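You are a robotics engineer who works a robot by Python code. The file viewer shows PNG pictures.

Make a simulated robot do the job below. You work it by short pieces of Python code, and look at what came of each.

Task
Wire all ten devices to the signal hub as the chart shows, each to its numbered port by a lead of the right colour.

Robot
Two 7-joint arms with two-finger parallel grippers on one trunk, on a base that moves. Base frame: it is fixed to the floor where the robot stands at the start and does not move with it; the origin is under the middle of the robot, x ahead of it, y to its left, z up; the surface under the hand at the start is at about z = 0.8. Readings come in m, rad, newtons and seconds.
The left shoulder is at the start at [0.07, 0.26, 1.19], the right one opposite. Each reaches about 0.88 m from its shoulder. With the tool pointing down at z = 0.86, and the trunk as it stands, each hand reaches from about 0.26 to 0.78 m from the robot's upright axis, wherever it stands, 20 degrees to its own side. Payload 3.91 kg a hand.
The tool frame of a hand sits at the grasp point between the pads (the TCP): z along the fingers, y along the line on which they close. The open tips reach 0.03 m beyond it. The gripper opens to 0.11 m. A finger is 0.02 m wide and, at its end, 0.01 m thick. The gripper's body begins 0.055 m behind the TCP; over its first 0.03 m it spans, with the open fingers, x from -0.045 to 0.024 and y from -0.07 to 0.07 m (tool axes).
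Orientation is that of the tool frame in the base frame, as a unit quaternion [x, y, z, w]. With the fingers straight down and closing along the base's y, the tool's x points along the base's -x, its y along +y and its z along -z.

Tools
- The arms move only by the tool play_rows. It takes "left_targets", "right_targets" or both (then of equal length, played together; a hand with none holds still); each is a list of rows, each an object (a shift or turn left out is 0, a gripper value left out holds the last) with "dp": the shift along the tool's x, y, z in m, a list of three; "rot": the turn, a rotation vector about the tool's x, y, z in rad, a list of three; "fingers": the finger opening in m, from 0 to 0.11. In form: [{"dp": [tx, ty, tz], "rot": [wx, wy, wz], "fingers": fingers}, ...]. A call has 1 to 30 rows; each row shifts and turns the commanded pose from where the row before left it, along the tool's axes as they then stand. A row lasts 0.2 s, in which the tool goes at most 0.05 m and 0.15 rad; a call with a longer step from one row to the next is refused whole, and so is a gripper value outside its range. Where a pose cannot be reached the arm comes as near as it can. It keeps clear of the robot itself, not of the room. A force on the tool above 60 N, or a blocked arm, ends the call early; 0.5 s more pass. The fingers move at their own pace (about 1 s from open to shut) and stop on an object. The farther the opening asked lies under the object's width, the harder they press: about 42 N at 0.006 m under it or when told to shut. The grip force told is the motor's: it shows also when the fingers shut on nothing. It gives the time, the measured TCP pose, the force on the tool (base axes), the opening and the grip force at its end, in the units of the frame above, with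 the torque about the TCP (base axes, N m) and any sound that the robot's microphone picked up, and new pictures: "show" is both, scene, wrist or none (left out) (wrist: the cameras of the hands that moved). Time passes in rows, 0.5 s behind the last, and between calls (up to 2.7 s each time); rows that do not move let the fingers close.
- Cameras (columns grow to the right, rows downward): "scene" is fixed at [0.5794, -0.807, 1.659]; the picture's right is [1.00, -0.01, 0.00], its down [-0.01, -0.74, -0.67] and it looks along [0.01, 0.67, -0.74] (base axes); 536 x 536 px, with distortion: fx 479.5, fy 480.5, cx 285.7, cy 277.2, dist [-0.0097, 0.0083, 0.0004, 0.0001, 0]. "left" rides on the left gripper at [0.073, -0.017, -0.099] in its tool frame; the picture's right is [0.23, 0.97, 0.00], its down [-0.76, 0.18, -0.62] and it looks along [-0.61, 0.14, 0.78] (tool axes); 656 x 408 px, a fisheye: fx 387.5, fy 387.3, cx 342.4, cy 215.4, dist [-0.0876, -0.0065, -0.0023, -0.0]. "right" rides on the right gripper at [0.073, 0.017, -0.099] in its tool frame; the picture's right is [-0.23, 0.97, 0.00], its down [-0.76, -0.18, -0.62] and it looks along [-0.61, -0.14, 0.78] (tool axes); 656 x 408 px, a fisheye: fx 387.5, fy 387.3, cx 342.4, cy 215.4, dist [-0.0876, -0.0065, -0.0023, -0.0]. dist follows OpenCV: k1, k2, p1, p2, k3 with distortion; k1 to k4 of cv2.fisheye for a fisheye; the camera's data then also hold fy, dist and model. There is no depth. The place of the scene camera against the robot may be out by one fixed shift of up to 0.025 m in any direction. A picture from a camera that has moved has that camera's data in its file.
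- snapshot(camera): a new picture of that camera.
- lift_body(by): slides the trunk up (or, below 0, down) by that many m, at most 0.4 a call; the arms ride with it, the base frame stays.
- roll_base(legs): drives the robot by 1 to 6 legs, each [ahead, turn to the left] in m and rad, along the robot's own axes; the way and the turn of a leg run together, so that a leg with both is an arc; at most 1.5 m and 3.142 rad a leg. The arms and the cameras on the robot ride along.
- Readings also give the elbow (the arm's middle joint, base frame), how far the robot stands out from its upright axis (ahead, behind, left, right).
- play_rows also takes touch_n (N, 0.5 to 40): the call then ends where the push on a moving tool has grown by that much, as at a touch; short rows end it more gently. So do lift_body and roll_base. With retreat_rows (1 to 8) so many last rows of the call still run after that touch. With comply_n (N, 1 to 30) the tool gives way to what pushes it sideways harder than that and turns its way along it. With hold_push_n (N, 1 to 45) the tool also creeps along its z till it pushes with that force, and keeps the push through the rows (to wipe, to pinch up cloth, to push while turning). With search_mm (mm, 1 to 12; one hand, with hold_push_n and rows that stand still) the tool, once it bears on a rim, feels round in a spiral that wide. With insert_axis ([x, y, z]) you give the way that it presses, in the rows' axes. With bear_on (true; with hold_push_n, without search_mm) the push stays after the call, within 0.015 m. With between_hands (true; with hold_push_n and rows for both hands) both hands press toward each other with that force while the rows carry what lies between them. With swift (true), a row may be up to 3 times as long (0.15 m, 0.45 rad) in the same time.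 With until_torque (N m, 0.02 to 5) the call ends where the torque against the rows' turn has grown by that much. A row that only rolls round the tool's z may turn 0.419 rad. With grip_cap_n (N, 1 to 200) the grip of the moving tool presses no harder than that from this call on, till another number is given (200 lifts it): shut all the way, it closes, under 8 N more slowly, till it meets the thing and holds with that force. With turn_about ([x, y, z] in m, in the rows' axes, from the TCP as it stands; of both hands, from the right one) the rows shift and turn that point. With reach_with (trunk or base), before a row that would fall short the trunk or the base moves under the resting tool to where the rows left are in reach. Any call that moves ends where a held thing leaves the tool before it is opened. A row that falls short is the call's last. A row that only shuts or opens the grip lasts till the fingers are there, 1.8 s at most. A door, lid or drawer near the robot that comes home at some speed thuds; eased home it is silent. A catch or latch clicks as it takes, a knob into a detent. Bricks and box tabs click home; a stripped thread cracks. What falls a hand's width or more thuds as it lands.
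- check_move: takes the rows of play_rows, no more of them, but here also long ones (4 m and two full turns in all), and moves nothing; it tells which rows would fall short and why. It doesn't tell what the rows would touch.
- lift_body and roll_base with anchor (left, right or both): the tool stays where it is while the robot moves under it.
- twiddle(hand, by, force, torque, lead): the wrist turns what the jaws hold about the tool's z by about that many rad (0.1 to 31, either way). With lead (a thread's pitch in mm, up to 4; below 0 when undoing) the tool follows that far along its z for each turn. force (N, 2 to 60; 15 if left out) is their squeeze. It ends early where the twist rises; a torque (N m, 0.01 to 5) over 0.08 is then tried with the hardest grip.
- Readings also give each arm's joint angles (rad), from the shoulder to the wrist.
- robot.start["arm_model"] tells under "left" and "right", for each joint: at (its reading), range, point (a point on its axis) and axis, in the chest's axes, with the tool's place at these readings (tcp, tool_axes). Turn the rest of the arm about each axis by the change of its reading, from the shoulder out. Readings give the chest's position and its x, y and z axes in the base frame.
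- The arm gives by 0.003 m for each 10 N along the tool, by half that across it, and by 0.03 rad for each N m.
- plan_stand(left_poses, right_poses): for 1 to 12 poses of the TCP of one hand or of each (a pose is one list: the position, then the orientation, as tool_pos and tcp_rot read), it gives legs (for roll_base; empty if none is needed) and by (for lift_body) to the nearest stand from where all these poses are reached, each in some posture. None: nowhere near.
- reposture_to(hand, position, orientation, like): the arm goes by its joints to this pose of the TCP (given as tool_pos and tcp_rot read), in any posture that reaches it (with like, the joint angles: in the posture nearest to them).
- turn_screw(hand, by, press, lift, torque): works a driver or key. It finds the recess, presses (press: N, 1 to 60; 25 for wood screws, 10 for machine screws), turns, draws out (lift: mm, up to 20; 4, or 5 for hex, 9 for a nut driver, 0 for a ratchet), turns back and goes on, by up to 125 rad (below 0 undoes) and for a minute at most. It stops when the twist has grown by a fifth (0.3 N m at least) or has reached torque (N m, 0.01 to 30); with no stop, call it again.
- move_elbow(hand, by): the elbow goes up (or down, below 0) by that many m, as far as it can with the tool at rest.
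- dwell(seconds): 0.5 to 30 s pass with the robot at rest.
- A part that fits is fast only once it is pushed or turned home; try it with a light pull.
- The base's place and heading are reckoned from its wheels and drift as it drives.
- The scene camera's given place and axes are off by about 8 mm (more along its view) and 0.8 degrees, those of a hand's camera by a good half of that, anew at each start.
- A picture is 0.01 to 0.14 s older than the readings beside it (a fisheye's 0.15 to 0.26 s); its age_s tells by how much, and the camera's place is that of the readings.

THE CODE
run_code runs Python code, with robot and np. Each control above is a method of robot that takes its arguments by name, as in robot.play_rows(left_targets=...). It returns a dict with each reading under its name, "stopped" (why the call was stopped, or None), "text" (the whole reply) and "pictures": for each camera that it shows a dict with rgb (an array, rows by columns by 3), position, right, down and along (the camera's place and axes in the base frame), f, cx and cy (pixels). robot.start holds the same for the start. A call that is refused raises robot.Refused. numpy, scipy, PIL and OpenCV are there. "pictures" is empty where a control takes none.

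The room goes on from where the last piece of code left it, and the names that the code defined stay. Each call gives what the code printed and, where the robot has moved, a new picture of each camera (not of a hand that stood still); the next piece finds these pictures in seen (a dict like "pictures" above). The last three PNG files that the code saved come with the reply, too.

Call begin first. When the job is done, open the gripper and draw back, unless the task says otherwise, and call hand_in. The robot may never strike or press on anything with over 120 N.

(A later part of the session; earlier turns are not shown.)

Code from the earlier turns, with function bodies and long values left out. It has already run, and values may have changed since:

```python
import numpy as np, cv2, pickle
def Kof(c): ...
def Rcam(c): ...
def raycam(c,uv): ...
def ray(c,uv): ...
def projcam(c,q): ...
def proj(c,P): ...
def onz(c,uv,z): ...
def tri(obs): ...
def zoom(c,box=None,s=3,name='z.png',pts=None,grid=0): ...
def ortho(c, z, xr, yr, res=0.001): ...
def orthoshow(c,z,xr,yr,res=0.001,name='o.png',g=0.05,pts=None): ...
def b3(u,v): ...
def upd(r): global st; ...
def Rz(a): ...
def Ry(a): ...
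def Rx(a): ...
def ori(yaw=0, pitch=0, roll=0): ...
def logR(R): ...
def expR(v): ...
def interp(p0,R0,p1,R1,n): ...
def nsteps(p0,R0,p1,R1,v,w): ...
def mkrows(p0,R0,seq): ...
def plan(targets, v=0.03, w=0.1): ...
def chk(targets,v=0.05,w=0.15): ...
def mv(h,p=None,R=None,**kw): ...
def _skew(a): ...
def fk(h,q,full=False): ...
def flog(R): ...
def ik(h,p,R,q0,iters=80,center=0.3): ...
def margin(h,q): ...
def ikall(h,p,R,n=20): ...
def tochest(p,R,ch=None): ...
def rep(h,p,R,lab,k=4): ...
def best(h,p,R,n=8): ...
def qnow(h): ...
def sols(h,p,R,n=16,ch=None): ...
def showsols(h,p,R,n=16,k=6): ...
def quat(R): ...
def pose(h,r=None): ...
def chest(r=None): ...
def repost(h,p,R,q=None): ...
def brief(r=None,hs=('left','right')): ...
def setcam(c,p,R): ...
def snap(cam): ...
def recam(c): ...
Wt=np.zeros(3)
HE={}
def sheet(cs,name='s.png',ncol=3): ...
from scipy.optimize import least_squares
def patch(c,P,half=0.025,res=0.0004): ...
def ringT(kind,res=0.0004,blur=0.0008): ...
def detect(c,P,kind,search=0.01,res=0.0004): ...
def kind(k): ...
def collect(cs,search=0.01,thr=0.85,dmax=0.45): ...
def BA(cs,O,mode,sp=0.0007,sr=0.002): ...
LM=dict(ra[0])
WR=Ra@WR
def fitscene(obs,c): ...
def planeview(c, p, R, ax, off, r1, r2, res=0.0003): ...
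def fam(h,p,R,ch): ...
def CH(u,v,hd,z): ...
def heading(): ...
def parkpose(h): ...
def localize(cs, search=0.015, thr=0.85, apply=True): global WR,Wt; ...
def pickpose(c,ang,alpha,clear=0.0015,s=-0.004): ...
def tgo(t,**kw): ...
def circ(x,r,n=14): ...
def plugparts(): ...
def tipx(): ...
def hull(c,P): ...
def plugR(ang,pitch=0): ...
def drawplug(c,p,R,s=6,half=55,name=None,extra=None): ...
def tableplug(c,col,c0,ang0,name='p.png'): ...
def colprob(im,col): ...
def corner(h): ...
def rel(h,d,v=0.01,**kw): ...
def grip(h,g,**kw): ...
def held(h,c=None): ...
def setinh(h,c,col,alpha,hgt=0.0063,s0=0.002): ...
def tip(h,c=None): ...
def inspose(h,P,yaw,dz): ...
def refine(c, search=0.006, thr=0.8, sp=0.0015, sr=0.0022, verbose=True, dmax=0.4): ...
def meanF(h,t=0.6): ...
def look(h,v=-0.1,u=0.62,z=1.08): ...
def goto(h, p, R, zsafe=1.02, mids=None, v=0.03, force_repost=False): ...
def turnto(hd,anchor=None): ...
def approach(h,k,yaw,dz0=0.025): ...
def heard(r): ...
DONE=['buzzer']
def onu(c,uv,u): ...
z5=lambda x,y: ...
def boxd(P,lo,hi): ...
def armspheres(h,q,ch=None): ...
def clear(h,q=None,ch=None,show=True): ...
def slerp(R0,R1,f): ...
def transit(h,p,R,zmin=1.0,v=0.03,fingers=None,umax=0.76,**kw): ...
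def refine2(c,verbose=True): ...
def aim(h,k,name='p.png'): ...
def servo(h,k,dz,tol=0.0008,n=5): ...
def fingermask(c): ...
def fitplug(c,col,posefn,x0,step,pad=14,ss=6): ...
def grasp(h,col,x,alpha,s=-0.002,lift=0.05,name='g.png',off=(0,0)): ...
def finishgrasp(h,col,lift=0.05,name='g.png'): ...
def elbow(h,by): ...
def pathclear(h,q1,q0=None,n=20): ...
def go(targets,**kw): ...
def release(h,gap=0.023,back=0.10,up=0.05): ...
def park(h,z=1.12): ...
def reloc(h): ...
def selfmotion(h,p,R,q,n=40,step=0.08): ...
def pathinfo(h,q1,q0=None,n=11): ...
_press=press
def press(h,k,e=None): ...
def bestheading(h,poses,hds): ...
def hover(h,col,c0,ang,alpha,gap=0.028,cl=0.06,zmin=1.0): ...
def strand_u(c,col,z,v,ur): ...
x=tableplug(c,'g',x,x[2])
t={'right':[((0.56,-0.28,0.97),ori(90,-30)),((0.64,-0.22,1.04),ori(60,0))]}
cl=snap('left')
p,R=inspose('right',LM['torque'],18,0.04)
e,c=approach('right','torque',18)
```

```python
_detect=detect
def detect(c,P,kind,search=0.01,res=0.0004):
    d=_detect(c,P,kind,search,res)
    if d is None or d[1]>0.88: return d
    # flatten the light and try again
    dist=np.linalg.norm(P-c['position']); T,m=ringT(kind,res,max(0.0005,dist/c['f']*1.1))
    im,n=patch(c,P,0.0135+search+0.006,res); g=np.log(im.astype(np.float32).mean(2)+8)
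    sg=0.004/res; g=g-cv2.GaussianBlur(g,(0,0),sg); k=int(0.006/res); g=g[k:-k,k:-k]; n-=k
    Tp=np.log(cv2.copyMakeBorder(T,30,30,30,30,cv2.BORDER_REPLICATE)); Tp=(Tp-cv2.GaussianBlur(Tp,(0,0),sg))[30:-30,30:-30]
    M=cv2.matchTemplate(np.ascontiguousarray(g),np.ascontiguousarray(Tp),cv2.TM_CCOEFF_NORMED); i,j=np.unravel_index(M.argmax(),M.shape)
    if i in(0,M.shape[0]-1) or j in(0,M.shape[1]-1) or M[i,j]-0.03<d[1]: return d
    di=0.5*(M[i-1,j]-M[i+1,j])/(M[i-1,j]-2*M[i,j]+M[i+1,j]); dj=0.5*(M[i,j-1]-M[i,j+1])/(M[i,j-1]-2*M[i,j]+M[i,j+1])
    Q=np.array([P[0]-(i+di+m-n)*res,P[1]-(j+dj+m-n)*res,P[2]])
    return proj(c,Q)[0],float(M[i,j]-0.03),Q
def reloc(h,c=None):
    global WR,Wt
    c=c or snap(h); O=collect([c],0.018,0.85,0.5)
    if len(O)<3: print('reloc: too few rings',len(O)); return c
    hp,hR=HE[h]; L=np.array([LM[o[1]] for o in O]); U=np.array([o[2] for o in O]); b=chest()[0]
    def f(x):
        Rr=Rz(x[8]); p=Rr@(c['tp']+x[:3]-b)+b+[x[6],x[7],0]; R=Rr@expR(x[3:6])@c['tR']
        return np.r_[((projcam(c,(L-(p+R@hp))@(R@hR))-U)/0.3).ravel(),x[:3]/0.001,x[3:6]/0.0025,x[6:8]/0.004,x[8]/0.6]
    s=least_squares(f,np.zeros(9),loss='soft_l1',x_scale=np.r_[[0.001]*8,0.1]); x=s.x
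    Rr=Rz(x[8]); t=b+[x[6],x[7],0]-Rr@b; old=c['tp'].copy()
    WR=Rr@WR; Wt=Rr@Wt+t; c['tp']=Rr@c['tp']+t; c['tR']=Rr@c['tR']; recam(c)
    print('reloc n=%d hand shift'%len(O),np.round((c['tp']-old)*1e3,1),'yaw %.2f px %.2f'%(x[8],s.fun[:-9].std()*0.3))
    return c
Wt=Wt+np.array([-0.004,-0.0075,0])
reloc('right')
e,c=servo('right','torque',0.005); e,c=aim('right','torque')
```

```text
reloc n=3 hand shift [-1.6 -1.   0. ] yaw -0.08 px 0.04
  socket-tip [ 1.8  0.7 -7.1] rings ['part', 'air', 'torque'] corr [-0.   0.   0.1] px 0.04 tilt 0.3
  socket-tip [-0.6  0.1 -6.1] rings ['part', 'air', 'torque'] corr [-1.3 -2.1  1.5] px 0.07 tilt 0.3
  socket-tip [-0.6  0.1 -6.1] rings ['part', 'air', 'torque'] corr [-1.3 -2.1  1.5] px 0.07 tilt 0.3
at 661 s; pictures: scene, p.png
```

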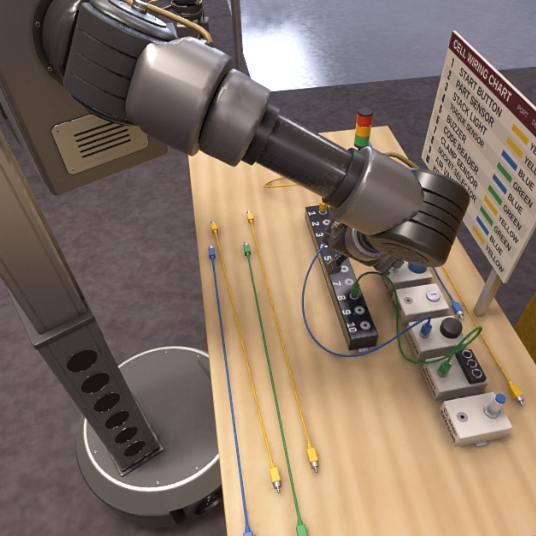

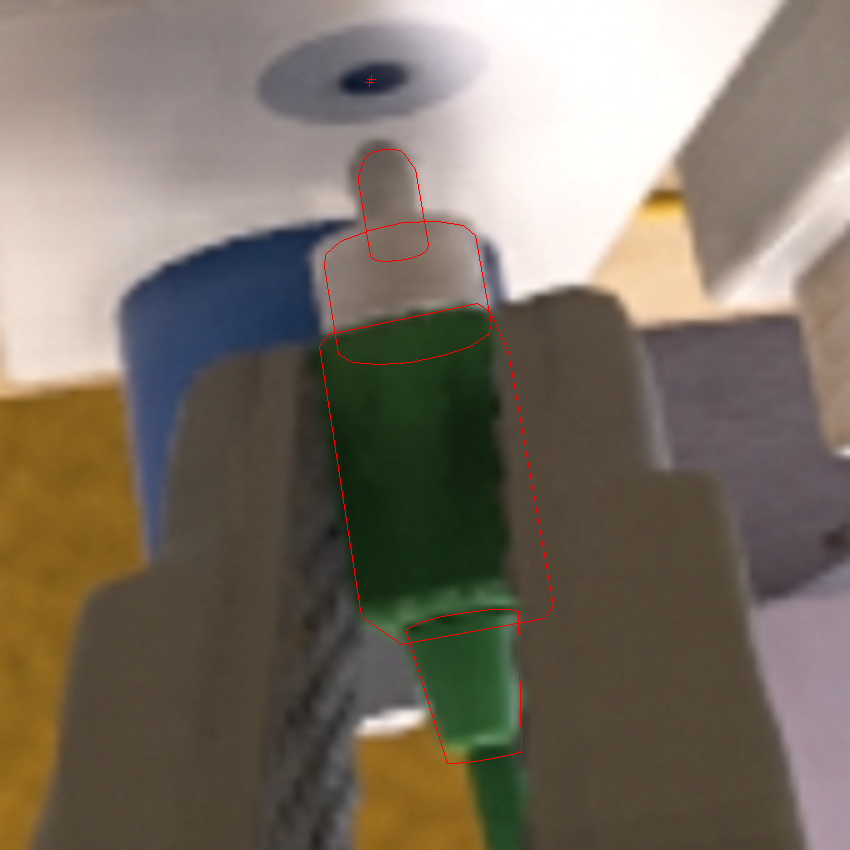

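```python
print(e)
press('right','torque',e)
```

```text
[-0.0006  0.0001 -0.0061]
joint margin 0.46
  socket-tip [-0.8 -0.9  1.3] rings ['part', 'air'] corr [ 0.3  0.2 -0. ] px 0.03 tilt 0.3
touch F [-1.  -0.4  0.4] []
Traceback (most recent call last):
  File "code93", line 2, in <module>
    press('right','torque',e)
    ~~~~~^^^^^^^^^^^^^^^^^^^^
  File "code78", line 6, in press
    return _press(h,k,e)
  File "code42", line 9, in press
    drawplug(c,*held(h,c),s=5,half=85,name='p.png'); raise RuntimeError('not in the hole')
                                                     ^^^^^^^^^^^^^^^^^^^^^^^^^^^^^^^^^^^^^
RuntimeError: not in the hole
at 662 s; pictures: scene, right, p.png
```

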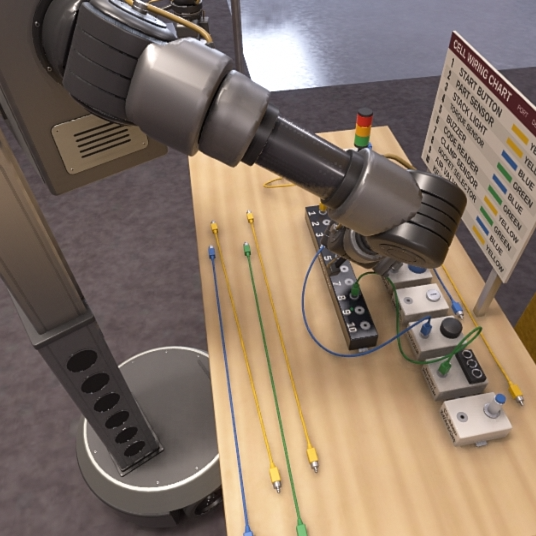

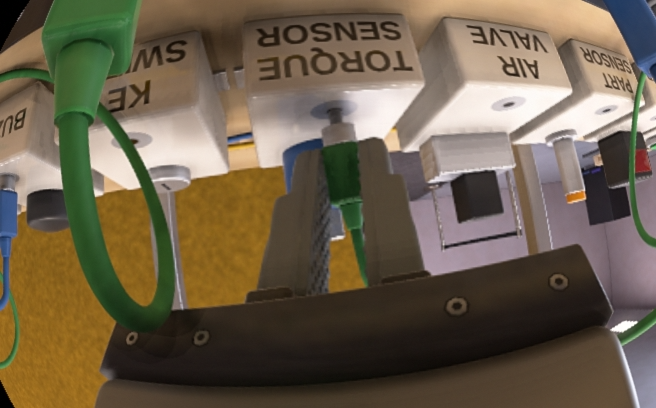

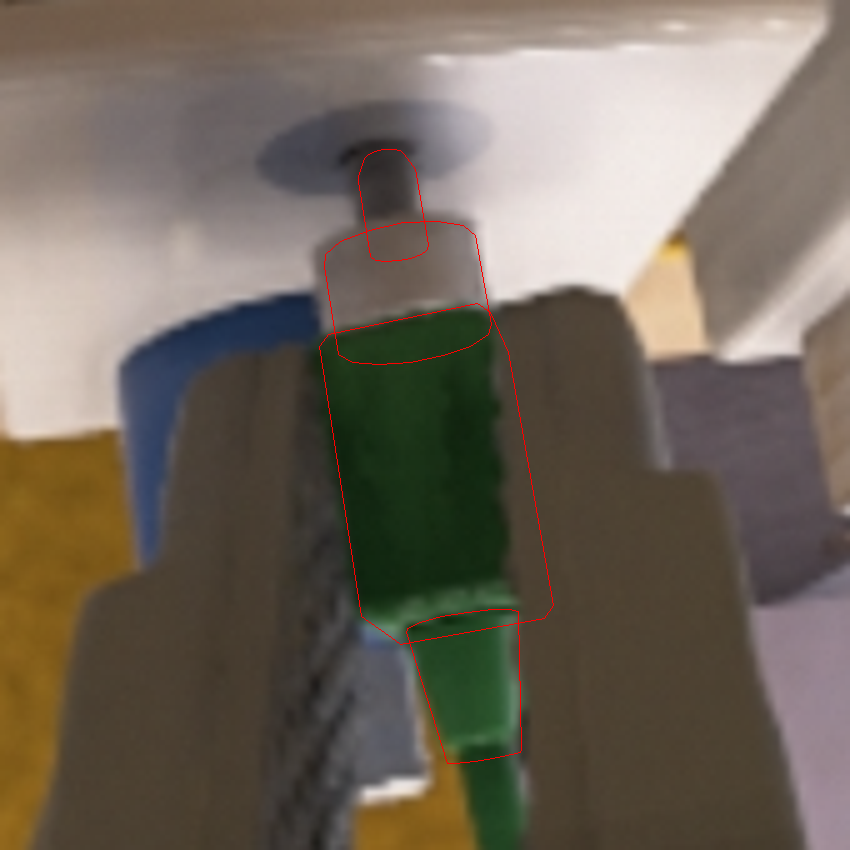

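```python
import inspect
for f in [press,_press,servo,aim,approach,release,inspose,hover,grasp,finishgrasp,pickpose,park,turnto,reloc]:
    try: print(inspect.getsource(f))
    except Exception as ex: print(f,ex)
print(pose('right'))
```

```text
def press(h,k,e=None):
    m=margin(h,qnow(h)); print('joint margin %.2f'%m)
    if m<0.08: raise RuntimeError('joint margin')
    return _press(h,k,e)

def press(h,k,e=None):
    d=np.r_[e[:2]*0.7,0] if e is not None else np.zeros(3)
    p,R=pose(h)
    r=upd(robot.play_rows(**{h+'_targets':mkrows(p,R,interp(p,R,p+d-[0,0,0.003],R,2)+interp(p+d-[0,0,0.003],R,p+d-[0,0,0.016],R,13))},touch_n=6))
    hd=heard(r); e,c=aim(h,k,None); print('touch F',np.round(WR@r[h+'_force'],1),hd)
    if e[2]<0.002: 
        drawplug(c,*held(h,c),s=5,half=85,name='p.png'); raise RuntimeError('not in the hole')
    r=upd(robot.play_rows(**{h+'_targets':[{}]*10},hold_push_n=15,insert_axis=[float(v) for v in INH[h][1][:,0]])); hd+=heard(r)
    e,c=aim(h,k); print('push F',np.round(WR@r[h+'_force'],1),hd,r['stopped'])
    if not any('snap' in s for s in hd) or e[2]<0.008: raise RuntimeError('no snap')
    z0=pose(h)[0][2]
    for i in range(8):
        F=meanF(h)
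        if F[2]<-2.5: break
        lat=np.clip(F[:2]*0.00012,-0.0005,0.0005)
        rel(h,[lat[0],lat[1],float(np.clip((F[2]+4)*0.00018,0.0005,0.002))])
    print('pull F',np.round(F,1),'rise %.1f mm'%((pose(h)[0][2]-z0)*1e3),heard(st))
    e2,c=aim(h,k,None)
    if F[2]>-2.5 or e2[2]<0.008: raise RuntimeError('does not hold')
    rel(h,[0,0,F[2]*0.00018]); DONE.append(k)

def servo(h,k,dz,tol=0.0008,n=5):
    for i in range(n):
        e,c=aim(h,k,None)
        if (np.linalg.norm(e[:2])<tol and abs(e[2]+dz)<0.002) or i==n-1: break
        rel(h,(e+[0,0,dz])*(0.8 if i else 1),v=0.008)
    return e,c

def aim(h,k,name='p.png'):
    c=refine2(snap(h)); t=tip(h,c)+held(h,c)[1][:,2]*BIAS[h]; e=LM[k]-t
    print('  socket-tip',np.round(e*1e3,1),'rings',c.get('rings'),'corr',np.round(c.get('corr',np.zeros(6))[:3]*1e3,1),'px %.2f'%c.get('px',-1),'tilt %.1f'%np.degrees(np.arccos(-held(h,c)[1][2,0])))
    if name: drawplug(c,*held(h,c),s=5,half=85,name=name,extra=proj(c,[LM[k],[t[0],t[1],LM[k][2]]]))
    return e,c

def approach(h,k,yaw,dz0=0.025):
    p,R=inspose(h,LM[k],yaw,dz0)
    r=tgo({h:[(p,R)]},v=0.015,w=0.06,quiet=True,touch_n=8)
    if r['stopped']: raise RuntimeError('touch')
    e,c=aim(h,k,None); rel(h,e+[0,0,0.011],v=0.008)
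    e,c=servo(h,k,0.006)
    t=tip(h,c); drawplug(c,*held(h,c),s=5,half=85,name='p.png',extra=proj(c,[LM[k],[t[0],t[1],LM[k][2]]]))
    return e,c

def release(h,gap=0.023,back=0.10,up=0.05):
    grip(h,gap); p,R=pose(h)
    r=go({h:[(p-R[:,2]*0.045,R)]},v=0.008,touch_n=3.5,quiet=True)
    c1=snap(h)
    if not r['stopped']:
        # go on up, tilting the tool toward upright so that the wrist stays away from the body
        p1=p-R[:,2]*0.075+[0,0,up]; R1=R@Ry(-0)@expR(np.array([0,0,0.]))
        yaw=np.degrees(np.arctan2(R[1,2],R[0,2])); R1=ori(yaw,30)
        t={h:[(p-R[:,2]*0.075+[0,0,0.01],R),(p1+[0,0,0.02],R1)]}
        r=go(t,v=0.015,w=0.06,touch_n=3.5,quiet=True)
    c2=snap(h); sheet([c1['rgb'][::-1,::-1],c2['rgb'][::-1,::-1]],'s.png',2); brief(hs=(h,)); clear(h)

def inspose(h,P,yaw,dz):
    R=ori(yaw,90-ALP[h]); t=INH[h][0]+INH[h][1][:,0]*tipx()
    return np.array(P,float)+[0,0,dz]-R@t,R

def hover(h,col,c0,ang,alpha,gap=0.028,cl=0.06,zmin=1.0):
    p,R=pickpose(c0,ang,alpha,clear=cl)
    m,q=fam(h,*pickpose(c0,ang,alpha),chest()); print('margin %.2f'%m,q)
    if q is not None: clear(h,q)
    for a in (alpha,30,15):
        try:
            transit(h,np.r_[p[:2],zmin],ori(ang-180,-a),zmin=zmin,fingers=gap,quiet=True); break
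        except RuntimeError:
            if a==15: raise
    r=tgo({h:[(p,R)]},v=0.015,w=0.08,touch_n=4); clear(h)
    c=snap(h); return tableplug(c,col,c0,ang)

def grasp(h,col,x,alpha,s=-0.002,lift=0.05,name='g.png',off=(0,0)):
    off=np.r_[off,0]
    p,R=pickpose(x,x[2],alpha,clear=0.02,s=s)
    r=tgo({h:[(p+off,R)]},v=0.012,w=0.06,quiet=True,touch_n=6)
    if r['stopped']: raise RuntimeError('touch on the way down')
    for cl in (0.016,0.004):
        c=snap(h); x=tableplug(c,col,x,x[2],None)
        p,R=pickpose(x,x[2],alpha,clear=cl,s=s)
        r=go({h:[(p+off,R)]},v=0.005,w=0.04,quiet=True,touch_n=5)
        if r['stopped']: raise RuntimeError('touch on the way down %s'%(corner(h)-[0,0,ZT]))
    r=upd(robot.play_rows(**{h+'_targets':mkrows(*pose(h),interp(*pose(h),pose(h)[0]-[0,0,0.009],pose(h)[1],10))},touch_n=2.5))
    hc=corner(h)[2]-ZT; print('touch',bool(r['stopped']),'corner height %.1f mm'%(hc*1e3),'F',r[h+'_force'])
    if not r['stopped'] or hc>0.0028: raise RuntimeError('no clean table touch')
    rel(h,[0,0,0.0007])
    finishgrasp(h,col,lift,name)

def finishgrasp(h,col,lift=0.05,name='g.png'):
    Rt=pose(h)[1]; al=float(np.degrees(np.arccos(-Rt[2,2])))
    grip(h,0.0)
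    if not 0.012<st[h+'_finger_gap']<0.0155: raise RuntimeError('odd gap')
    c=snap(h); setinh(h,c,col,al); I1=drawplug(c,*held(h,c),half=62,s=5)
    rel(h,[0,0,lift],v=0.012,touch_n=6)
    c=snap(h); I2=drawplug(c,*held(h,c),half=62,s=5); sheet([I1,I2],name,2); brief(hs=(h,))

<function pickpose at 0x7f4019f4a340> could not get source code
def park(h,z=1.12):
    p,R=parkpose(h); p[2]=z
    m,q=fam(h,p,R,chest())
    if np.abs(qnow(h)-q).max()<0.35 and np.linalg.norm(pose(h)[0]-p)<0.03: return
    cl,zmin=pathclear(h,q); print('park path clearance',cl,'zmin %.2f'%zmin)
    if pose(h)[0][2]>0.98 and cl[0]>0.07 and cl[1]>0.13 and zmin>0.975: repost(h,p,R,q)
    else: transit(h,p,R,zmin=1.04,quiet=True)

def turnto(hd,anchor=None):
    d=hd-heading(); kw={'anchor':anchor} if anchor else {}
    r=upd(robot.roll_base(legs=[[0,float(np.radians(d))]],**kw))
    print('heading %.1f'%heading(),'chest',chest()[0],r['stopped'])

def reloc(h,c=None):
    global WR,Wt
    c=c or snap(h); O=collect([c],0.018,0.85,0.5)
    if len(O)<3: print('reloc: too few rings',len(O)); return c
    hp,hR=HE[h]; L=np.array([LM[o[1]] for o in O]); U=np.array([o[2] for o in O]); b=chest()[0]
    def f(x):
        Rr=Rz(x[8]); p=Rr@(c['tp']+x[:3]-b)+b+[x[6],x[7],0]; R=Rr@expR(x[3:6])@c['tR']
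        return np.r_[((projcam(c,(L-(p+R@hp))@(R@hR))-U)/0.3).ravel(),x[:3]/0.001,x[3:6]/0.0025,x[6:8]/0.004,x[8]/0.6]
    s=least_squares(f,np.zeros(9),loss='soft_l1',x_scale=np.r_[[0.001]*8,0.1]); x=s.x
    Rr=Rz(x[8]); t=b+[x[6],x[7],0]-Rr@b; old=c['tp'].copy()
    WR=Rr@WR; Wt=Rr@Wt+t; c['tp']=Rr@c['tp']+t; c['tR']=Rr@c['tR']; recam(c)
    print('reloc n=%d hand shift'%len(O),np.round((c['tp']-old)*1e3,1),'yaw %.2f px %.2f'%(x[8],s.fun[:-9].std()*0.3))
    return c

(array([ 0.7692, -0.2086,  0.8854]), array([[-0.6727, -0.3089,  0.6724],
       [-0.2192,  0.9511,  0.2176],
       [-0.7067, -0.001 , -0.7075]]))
at 662 s; pictures: none, as the robot has not moved
```

```python
rel('right',[0,0,0.005],v=0.005)
e,c=servo('right','torque',0.004,tol=0.0005)
press('right','torque',e)
```

```text
socket-tip [-0.7 -0.8 -0.4] rings ['part', 'air'] corr [-0.4 -1.  -3.1] px 0.05 tilt 0.3
  socket-tip [ 0.3 -0.8 -6.4] rings ['part', 'air', 'torque'] corr [-0.3 -0.7 -0.3] px 0.03 tilt 0.3
  socket-tip [-0.7 -0.7 -6.7] rings ['part', 'air', 'torque'] corr [-0.5 -0.1  2.6] px 0.05 tilt 0.3
  socket-tip [-0.8  0.5 -4.3] rings ['part', 'air', 'torque'] corr [-0.3 -0.2  1.6] px 0.09 tilt 0.3
  socket-tip [ 0.2  0.3 -3.5] rings ['part', 'air'] corr [ 0.  -0.6 -0.5] px 0.04 tilt 0.3
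joint margin 0.46
  socket-tip [-0.1 -0.5  3.8] rings ['part', 'air'] corr [ 0.2 -0.5 -0.1] px 0.02 tilt 0.5
touch F [1.1 0.9 0.3] []
  socket-tip [-0.3 -0.4  9.6] rings ['part', 'air'] corr [ 0.3 -1.7 -1.4] px 0.03 tilt 0.9
push F [ 1.5 -0.8 14.3] ['heard: snap'] None
pull F [ 0.6  2.3 -2.3] rise -0.8 mm []
  socket-tip [ 0.2 -0.2  9.3] rings ['part', 'air'] corr [ 0.4 -0.8  0.2] px 0.11 tilt 0.3
Traceback (most recent call last):
  File "code95", line 3, in <module>
    press('right','torque',e)
    ~~~~~^^^^^^^^^^^^^^^^^^^^
  File "code78", line 6, in press
    return _press(h,k,e)
  File "code42", line 21, in press
    if F[2]>-2.5 or e2[2]<0.008: raise RuntimeError('does not hold')
                                 ^^^^^^^^^^^^^^^^^^^^^^^^^^^^^^^^^^^
RuntimeError: does not hold
at 678 s; pictures: scene, right, p.png
```

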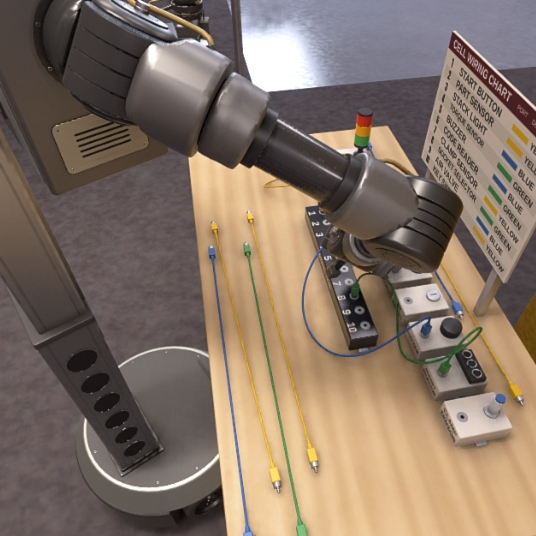

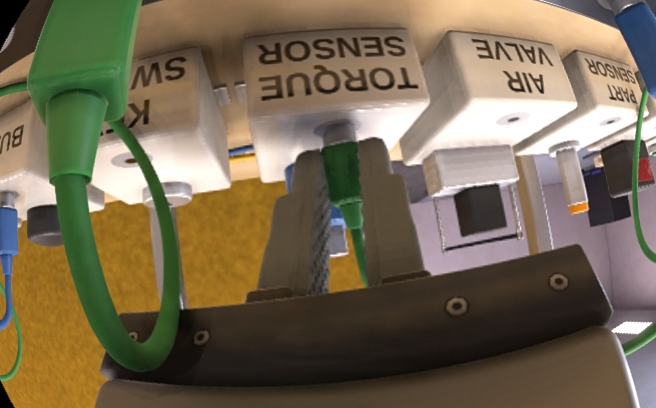

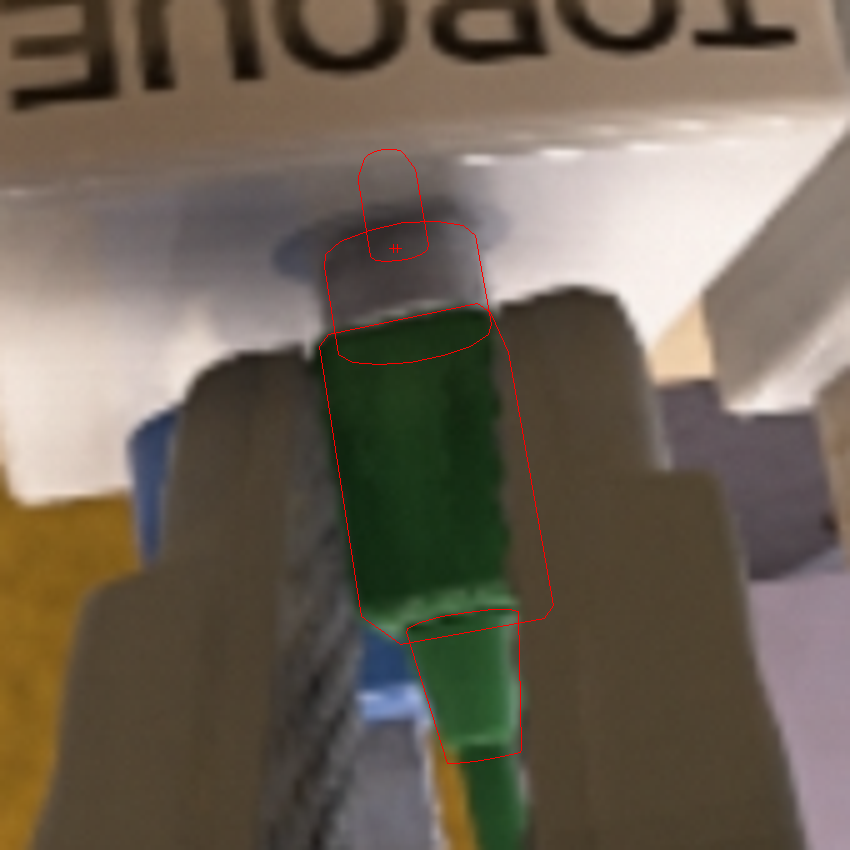

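```python
h='right'
for i in range(4):
    F=meanF(h); print(np.round(F,1))
    if F[2]<-2.8: break
    rel(h,[0,0,0.0005])
e2,c=aim(h,'torque',None)
if F[2]<-2.5 and e2[2]>0.008:
    rel(h,[0,0,F[2]*0.00018]); DONE.append('torque'); release(h)
print(DONE)
```

```text
[-0.9  1.3 -5. ]
  socket-tip [-0.2 -0.4  9.7] rings ['part', 'air'] corr [ 0.8 -0.5 -0.3] px 0.02 tilt 0.3
right p [ 0.7705 -0.2097  0.8773] F [-0.3 -0.4 -0.4] T [-0.01, 0.01, 0.01] gap 0.0227 0.0 q [ 0.98  0.77 -2.07  1.66  0.19 -0.95  1.87]
right p [ 0.7214 -0.2261  0.9995] F [0.6 0.4 0.5] T [0.02, 0.0, -0.01] gap 0.0227 0.1 q [ 1.2   0.91 -1.78  2.1  -0.97 -0.93  2.65]
  clearance arm [('chart', 0.194), ('hub', 0.215), ('tops', 0.223)]
  clearance grip [('chart', 0.19), ('hub', 0.193), ('tops', 0.196)]
['buzzer', 5, 'start', 1, 8, 'socket', 4, 'torque']
at 687 s; pictures: scene, right, s.png
```

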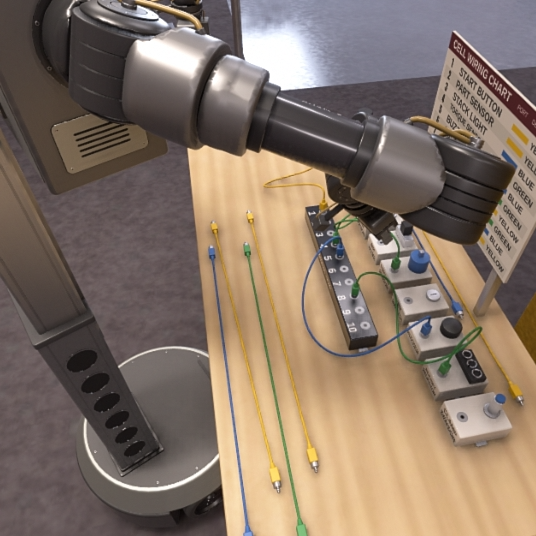

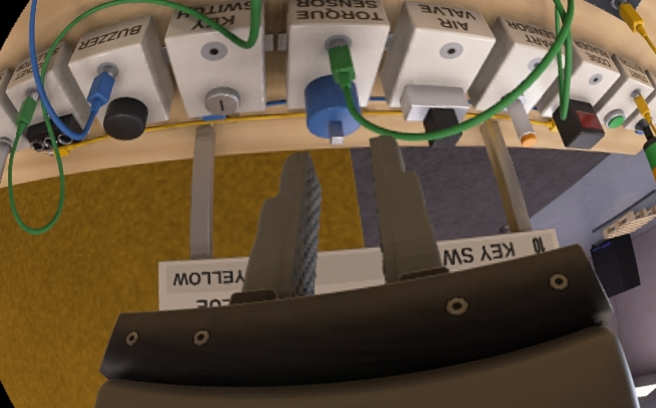

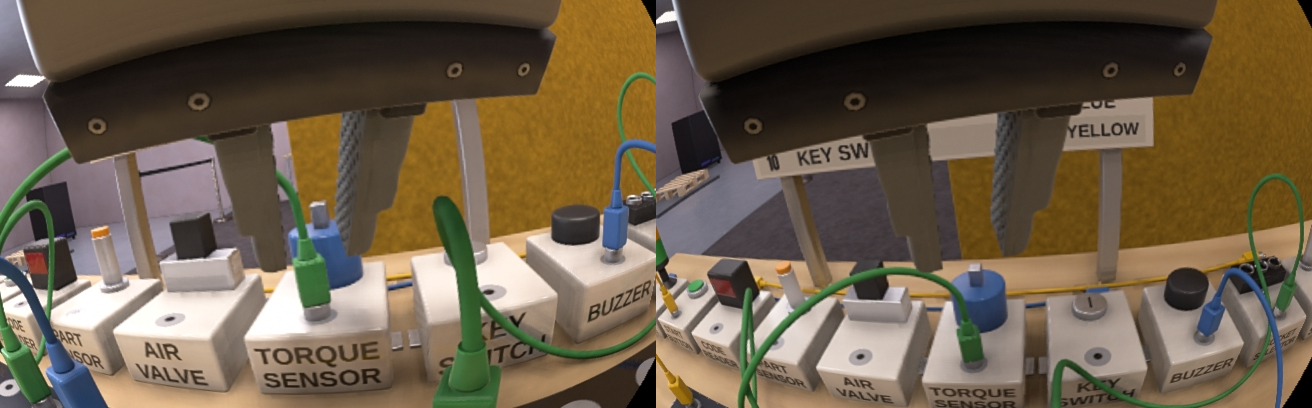

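```python
park('right')
S=snap('scene'); orthoshow(S,0.807,(0.3,1.05),(-0.8,0.5),0.0008,'o.png')
import linecache
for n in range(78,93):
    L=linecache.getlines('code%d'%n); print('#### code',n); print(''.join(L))
```

```text
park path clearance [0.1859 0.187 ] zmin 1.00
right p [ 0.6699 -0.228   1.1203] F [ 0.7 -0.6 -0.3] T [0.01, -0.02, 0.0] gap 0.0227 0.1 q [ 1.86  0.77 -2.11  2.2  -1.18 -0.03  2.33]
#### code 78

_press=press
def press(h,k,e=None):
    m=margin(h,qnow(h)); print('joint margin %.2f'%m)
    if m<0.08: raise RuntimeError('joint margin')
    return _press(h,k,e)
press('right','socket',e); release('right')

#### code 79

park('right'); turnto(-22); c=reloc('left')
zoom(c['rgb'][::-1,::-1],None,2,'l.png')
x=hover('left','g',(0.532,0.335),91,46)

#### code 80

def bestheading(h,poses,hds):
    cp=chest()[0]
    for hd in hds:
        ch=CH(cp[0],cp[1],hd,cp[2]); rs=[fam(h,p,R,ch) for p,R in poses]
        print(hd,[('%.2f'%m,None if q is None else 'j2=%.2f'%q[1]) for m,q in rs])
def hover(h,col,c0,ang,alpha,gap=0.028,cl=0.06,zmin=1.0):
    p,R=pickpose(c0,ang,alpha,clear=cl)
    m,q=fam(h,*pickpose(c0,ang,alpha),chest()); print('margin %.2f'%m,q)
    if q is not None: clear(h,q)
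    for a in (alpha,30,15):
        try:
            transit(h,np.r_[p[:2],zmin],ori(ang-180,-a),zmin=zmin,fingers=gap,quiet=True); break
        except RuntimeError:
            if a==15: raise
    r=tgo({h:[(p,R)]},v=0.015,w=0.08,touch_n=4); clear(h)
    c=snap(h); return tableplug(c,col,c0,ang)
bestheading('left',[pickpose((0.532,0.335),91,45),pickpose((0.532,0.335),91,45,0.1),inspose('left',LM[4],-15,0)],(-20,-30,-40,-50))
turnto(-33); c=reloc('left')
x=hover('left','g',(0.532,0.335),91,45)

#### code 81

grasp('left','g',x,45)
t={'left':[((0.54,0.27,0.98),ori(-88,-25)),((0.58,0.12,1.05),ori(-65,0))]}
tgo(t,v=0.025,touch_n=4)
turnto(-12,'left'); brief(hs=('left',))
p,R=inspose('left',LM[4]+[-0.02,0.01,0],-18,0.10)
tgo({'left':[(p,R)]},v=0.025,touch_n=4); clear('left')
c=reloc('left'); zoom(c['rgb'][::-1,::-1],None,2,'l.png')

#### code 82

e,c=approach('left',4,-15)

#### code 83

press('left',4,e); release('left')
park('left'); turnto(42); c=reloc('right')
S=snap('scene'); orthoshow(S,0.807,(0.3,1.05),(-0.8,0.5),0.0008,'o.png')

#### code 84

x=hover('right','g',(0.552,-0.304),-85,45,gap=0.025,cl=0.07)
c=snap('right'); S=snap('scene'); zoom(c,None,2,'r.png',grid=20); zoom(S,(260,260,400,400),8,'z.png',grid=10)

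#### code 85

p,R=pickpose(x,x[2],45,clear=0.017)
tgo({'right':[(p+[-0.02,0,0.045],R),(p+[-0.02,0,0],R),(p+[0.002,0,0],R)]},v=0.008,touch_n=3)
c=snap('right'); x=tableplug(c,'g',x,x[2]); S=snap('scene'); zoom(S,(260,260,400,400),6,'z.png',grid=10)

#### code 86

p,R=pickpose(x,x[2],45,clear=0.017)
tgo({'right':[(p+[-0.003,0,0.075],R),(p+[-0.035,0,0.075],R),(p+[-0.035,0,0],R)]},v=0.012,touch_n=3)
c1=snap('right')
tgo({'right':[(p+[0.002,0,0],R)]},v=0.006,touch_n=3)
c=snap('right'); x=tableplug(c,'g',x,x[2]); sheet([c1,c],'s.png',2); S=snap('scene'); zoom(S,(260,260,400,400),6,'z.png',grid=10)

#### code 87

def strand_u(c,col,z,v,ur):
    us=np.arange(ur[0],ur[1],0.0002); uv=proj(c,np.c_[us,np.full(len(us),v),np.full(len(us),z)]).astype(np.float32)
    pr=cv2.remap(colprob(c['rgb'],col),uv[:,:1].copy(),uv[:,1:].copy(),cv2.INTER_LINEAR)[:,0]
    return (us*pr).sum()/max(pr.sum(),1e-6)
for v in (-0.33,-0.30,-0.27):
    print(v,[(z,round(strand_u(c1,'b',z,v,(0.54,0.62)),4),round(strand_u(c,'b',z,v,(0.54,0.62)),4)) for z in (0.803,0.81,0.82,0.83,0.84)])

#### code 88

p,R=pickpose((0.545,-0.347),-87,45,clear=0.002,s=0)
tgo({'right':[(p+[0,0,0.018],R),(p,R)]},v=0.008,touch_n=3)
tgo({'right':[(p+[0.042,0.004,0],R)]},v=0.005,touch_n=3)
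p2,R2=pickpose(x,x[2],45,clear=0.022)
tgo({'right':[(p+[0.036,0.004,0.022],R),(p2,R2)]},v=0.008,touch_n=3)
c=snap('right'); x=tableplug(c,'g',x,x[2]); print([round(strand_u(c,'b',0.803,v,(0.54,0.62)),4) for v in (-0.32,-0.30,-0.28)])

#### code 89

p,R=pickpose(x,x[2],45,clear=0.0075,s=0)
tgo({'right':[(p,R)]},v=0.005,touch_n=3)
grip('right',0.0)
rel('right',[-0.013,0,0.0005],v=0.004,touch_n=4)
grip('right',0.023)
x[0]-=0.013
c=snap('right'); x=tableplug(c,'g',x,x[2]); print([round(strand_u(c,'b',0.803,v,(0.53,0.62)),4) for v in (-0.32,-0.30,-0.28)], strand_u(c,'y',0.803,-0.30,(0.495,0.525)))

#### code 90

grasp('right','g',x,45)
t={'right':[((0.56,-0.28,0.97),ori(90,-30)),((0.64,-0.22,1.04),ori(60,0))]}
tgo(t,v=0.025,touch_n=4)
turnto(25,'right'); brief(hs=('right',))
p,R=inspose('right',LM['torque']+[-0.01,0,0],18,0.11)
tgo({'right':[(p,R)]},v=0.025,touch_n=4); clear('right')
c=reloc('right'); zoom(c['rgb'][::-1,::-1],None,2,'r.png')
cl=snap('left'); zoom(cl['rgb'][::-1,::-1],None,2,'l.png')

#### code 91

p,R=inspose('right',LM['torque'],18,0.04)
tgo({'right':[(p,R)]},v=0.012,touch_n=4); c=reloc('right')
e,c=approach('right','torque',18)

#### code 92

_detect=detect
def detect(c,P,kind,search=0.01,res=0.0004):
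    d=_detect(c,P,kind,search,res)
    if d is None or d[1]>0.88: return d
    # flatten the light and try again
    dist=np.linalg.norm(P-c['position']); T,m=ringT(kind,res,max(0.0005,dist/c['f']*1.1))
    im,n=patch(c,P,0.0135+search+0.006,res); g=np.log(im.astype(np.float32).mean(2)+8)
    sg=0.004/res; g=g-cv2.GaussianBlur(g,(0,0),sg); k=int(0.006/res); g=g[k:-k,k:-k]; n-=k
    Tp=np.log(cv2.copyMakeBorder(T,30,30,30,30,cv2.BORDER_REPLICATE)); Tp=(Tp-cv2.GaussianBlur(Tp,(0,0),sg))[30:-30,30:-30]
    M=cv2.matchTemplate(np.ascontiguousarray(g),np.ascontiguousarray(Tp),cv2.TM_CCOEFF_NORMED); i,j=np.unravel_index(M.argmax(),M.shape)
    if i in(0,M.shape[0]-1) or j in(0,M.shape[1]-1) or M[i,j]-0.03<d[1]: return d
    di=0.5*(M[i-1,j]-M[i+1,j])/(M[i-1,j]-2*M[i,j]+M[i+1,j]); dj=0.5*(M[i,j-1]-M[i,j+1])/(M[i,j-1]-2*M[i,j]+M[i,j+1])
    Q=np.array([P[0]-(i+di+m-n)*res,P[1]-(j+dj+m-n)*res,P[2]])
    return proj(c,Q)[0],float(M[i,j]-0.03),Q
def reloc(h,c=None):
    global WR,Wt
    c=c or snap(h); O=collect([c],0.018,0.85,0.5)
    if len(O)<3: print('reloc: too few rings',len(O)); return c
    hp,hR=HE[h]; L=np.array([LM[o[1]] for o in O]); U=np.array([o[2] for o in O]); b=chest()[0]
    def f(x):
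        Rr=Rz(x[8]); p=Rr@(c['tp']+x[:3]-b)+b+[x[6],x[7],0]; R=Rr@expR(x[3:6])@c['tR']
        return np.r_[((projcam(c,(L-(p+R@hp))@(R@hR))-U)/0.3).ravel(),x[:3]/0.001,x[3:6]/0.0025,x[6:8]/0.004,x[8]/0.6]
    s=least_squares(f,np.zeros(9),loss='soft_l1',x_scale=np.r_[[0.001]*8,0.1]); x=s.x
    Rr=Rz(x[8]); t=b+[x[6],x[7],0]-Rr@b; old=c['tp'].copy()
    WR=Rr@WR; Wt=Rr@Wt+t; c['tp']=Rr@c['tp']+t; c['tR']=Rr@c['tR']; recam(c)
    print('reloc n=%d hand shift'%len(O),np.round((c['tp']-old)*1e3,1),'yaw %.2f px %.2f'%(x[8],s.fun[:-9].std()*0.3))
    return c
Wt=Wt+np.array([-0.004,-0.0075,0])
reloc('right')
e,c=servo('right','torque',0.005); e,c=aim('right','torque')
at 689 s; pictures: scene, right, o.png
```

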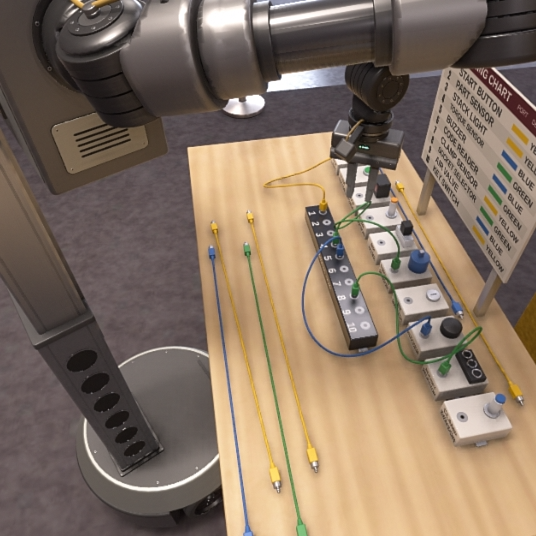

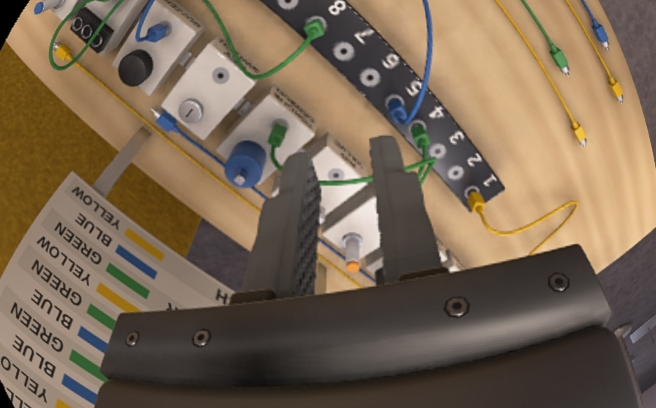

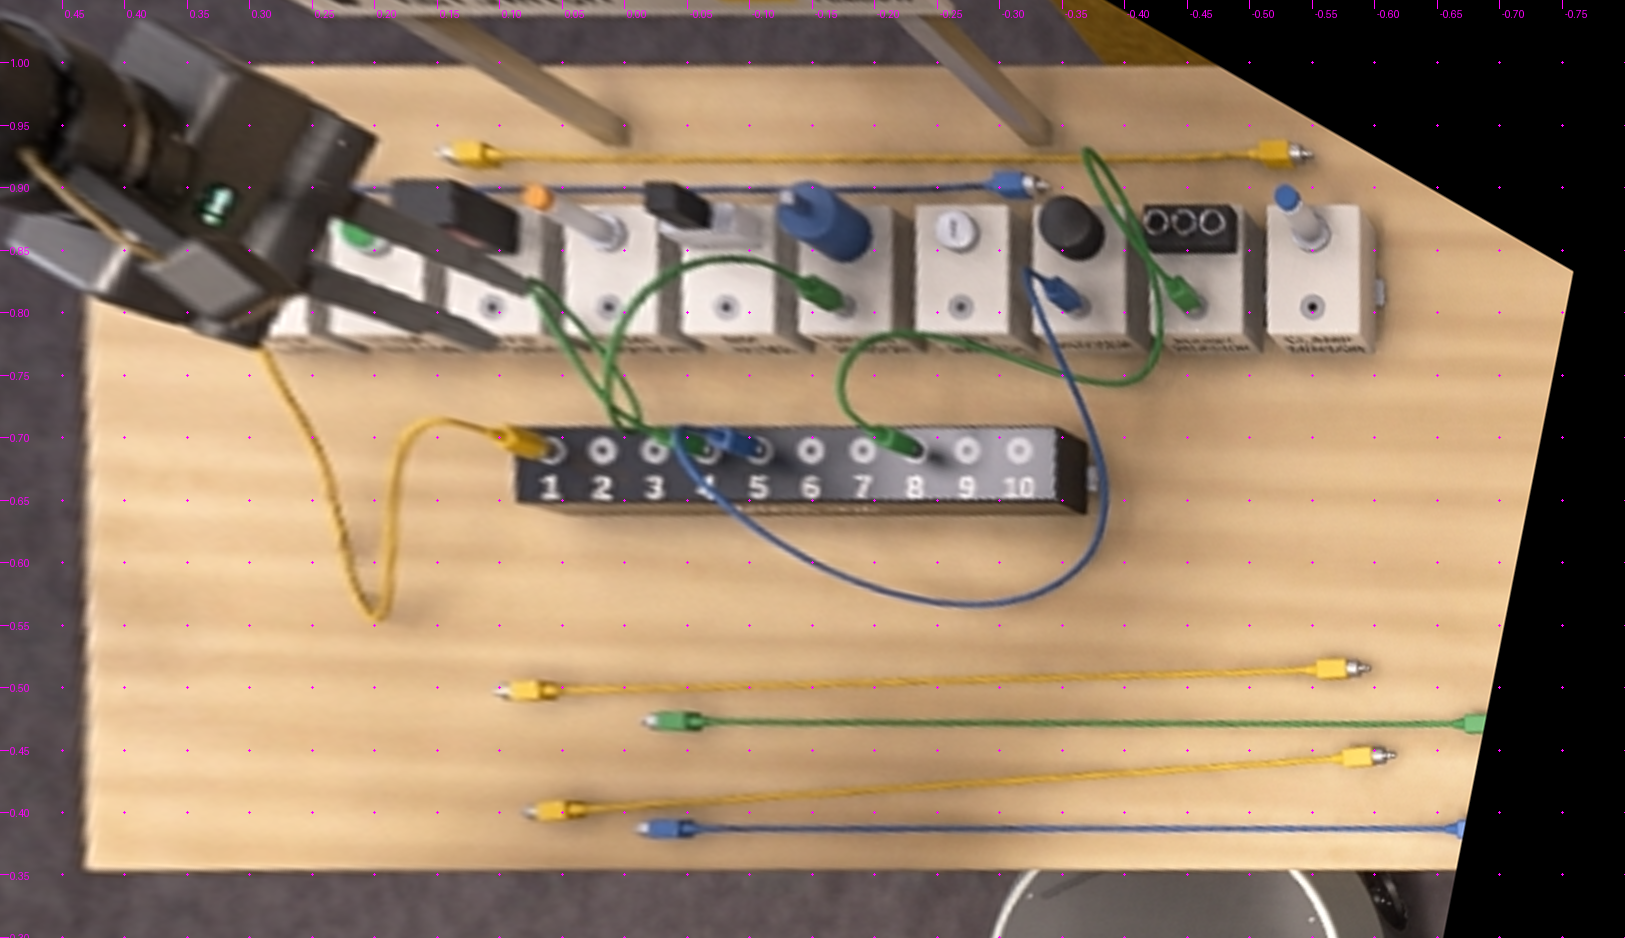

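```python
bestheading('right',[pickpose((0.515,-0.565),-88,45),pickpose((0.515,-0.565),-88,45,0.1),inspose('right',LM['key'],18,0)],(10,20,25,30,35,40,45))
print(heading(),chest()[0])
```

```text
10 [('0.09', 'j2=0.48'), ('-1.00', None), ('0.96', 'j2=0.73')]
20 [('0.13', 'j2=0.65'), ('-1.00', None), ('0.83', 'j2=0.93')]
25 [('0.16', 'j2=0.73'), ('0.02', 'j2=0.76'), ('0.79', 'j2=1.02')]
30 [('0.20', 'j2=0.80'), ('0.02', 'j2=0.86'), ('0.75', 'j2=1.09')]
35 [('0.25', 'j2=0.87'), ('0.05', 'j2=0.95'), ('0.72', 'j2=1.16')]
40 [('0.33', 'j2=0.93'), ('0.10', 'j2=1.04'), ('0.70', 'j2=1.22')]
45 [('0.41', 'j2=0.97'), ('0.18', 'j2=1.11'), ('0.68', 'j2=1.26')]
25.048267503147233 [ 0.1615 -0.135   1.4114]
at 689 s; pictures: none, as the robot has not moved
```

```python
turnto(47); c=reloc('right')
x=hover('right','y',(0.515,-0.565),-88,45,cl=0.05)
print(x)
c=snap('right'); zoom(c,None,2,'r.png')
```

```text
heading 47.0 chest [ 0.1602 -0.1351  1.412 ] None
reloc n=3 hand shift [-1.1 -0.6  0. ] yaw 0.14 px 0.10
margin 0.42 [ 0.4423  0.977  -2.15    1.711  -1.0002 -0.7897  1.81  ]
  clearance arm [('table', 0.068), ('hub', 0.102), ('chart', 0.17)]
  clearance grip [('table', 0.039), ('hub', 0.121), ('devs', 0.196)]
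right at [ 0.5137 -0.5461  0.8787] err 1.0 mm 0.3 deg F [0.0, -0.3, -0.2] q [ 0.52  1.05 -2.19  1.9  -1.13 -0.84  1.95]
  clearance arm [('table', 0.116), ('hub', 0.138), ('chart', 0.156)]
  clearance grip [('table', 0.087), ('hub', 0.146), ('devs', 0.205)]
plug [  0.512   -0.5681 -88.9783] cover 0.98
[  0.512   -0.5681 -88.9783]
at 701 s; pictures: scene, right, left, p.png, r.png
```

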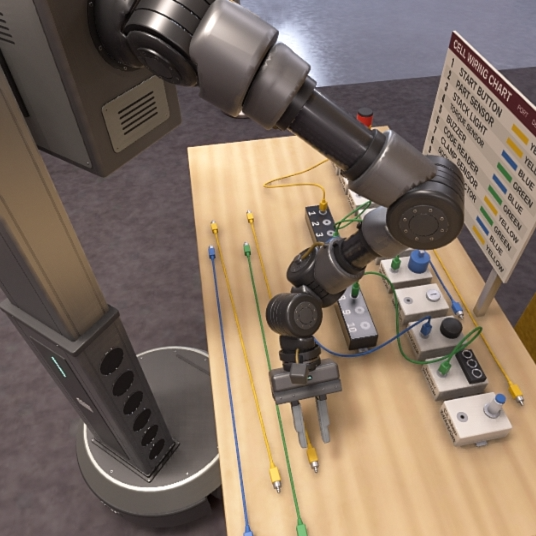

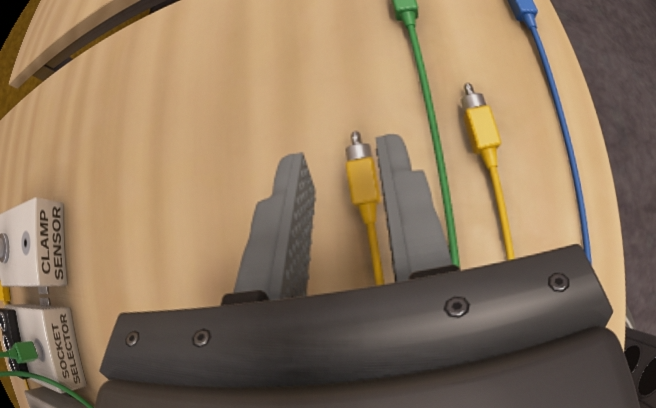

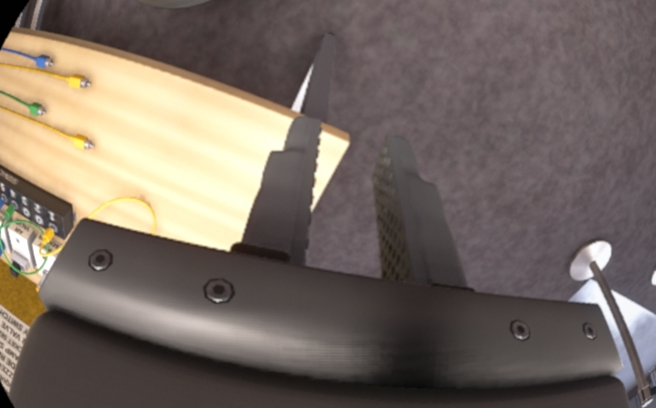

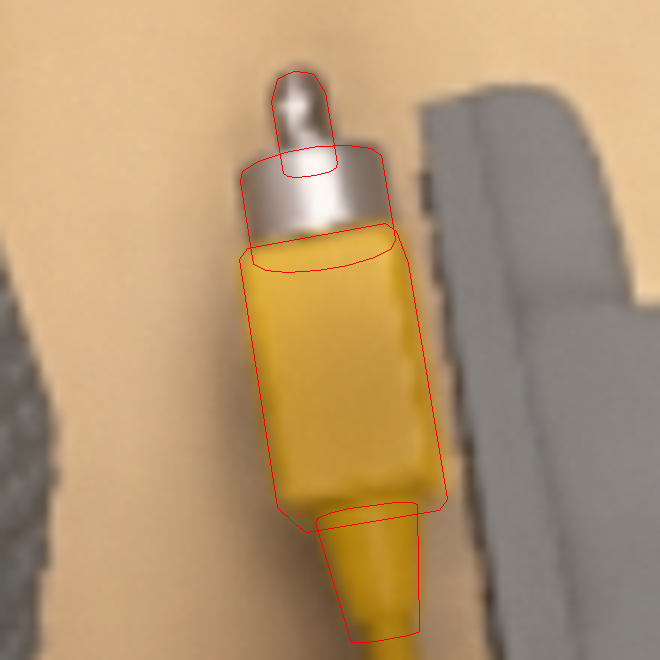

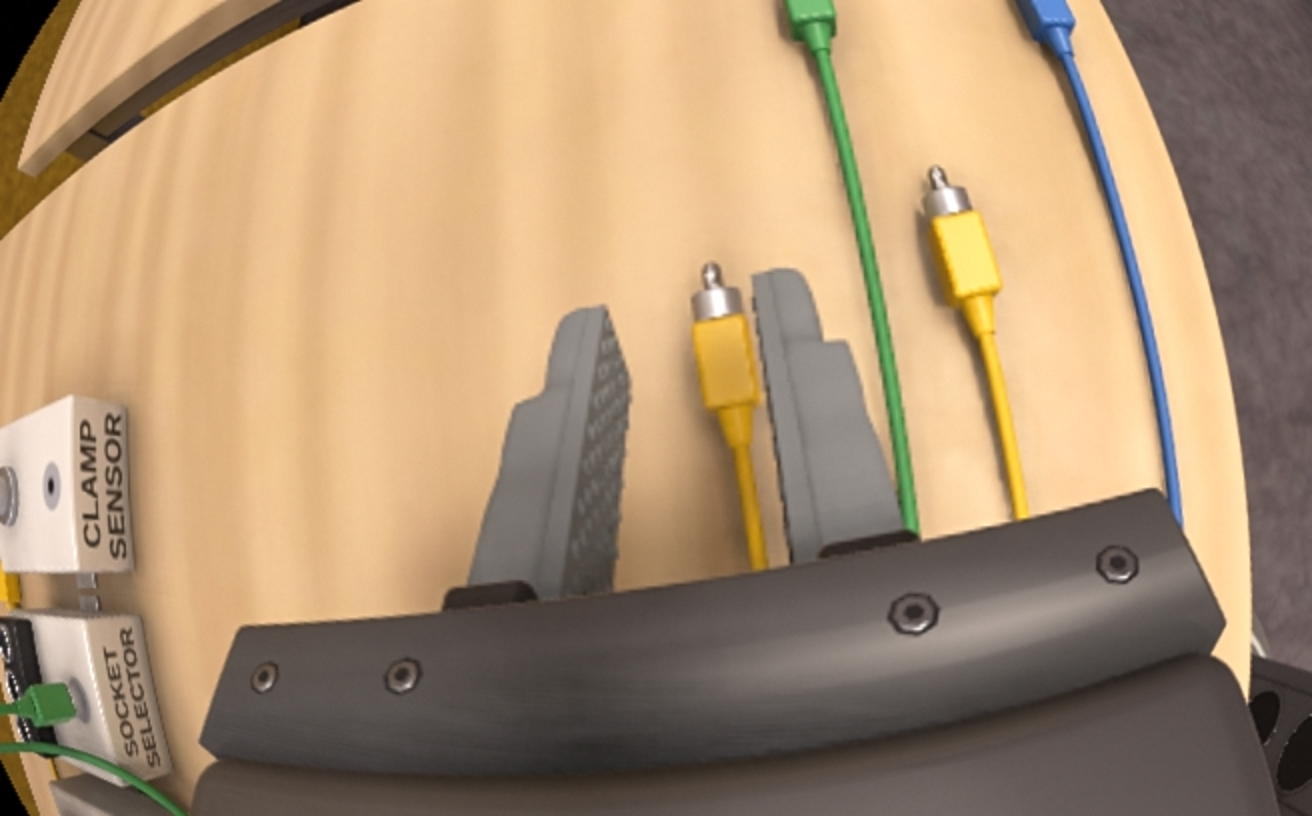

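```python
grasp('right','y',x,45)
t={'right':[((0.56,-0.52,0.97),ori(88,-25)),((0.63,-0.42,1.04),ori(62,0))]}
print(chk(t))
```

```text
plug [  0.513   -0.5682 -87.2995] cover 0.99
plug [  0.5133  -0.5675 -86.6656] cover 0.99
touch True corner height 0.2 mm F [-0.4, -0.5, 0.6]
right p [ 0.5118 -0.5509  0.8291] F [ 0.7 -0.7  0.9] T [-0.01, -0.01, -0.01] gap 0.0141 41.5 q [ 0.44  0.96 -2.17  1.71 -0.99 -0.81  1.81]
in hand: s=2.9 mm cover 0.99
right p [ 0.5107 -0.5511  0.8783] F [-0.7 -0.2  0.6] T [0.01, 0.0, 0.0] gap 0.0141 42.4 q [ 0.48  1.06 -2.16  1.9  -1.13 -0.87  1.92]
every row is in reach
at 710 s; pictures: scene, right, g.png
```

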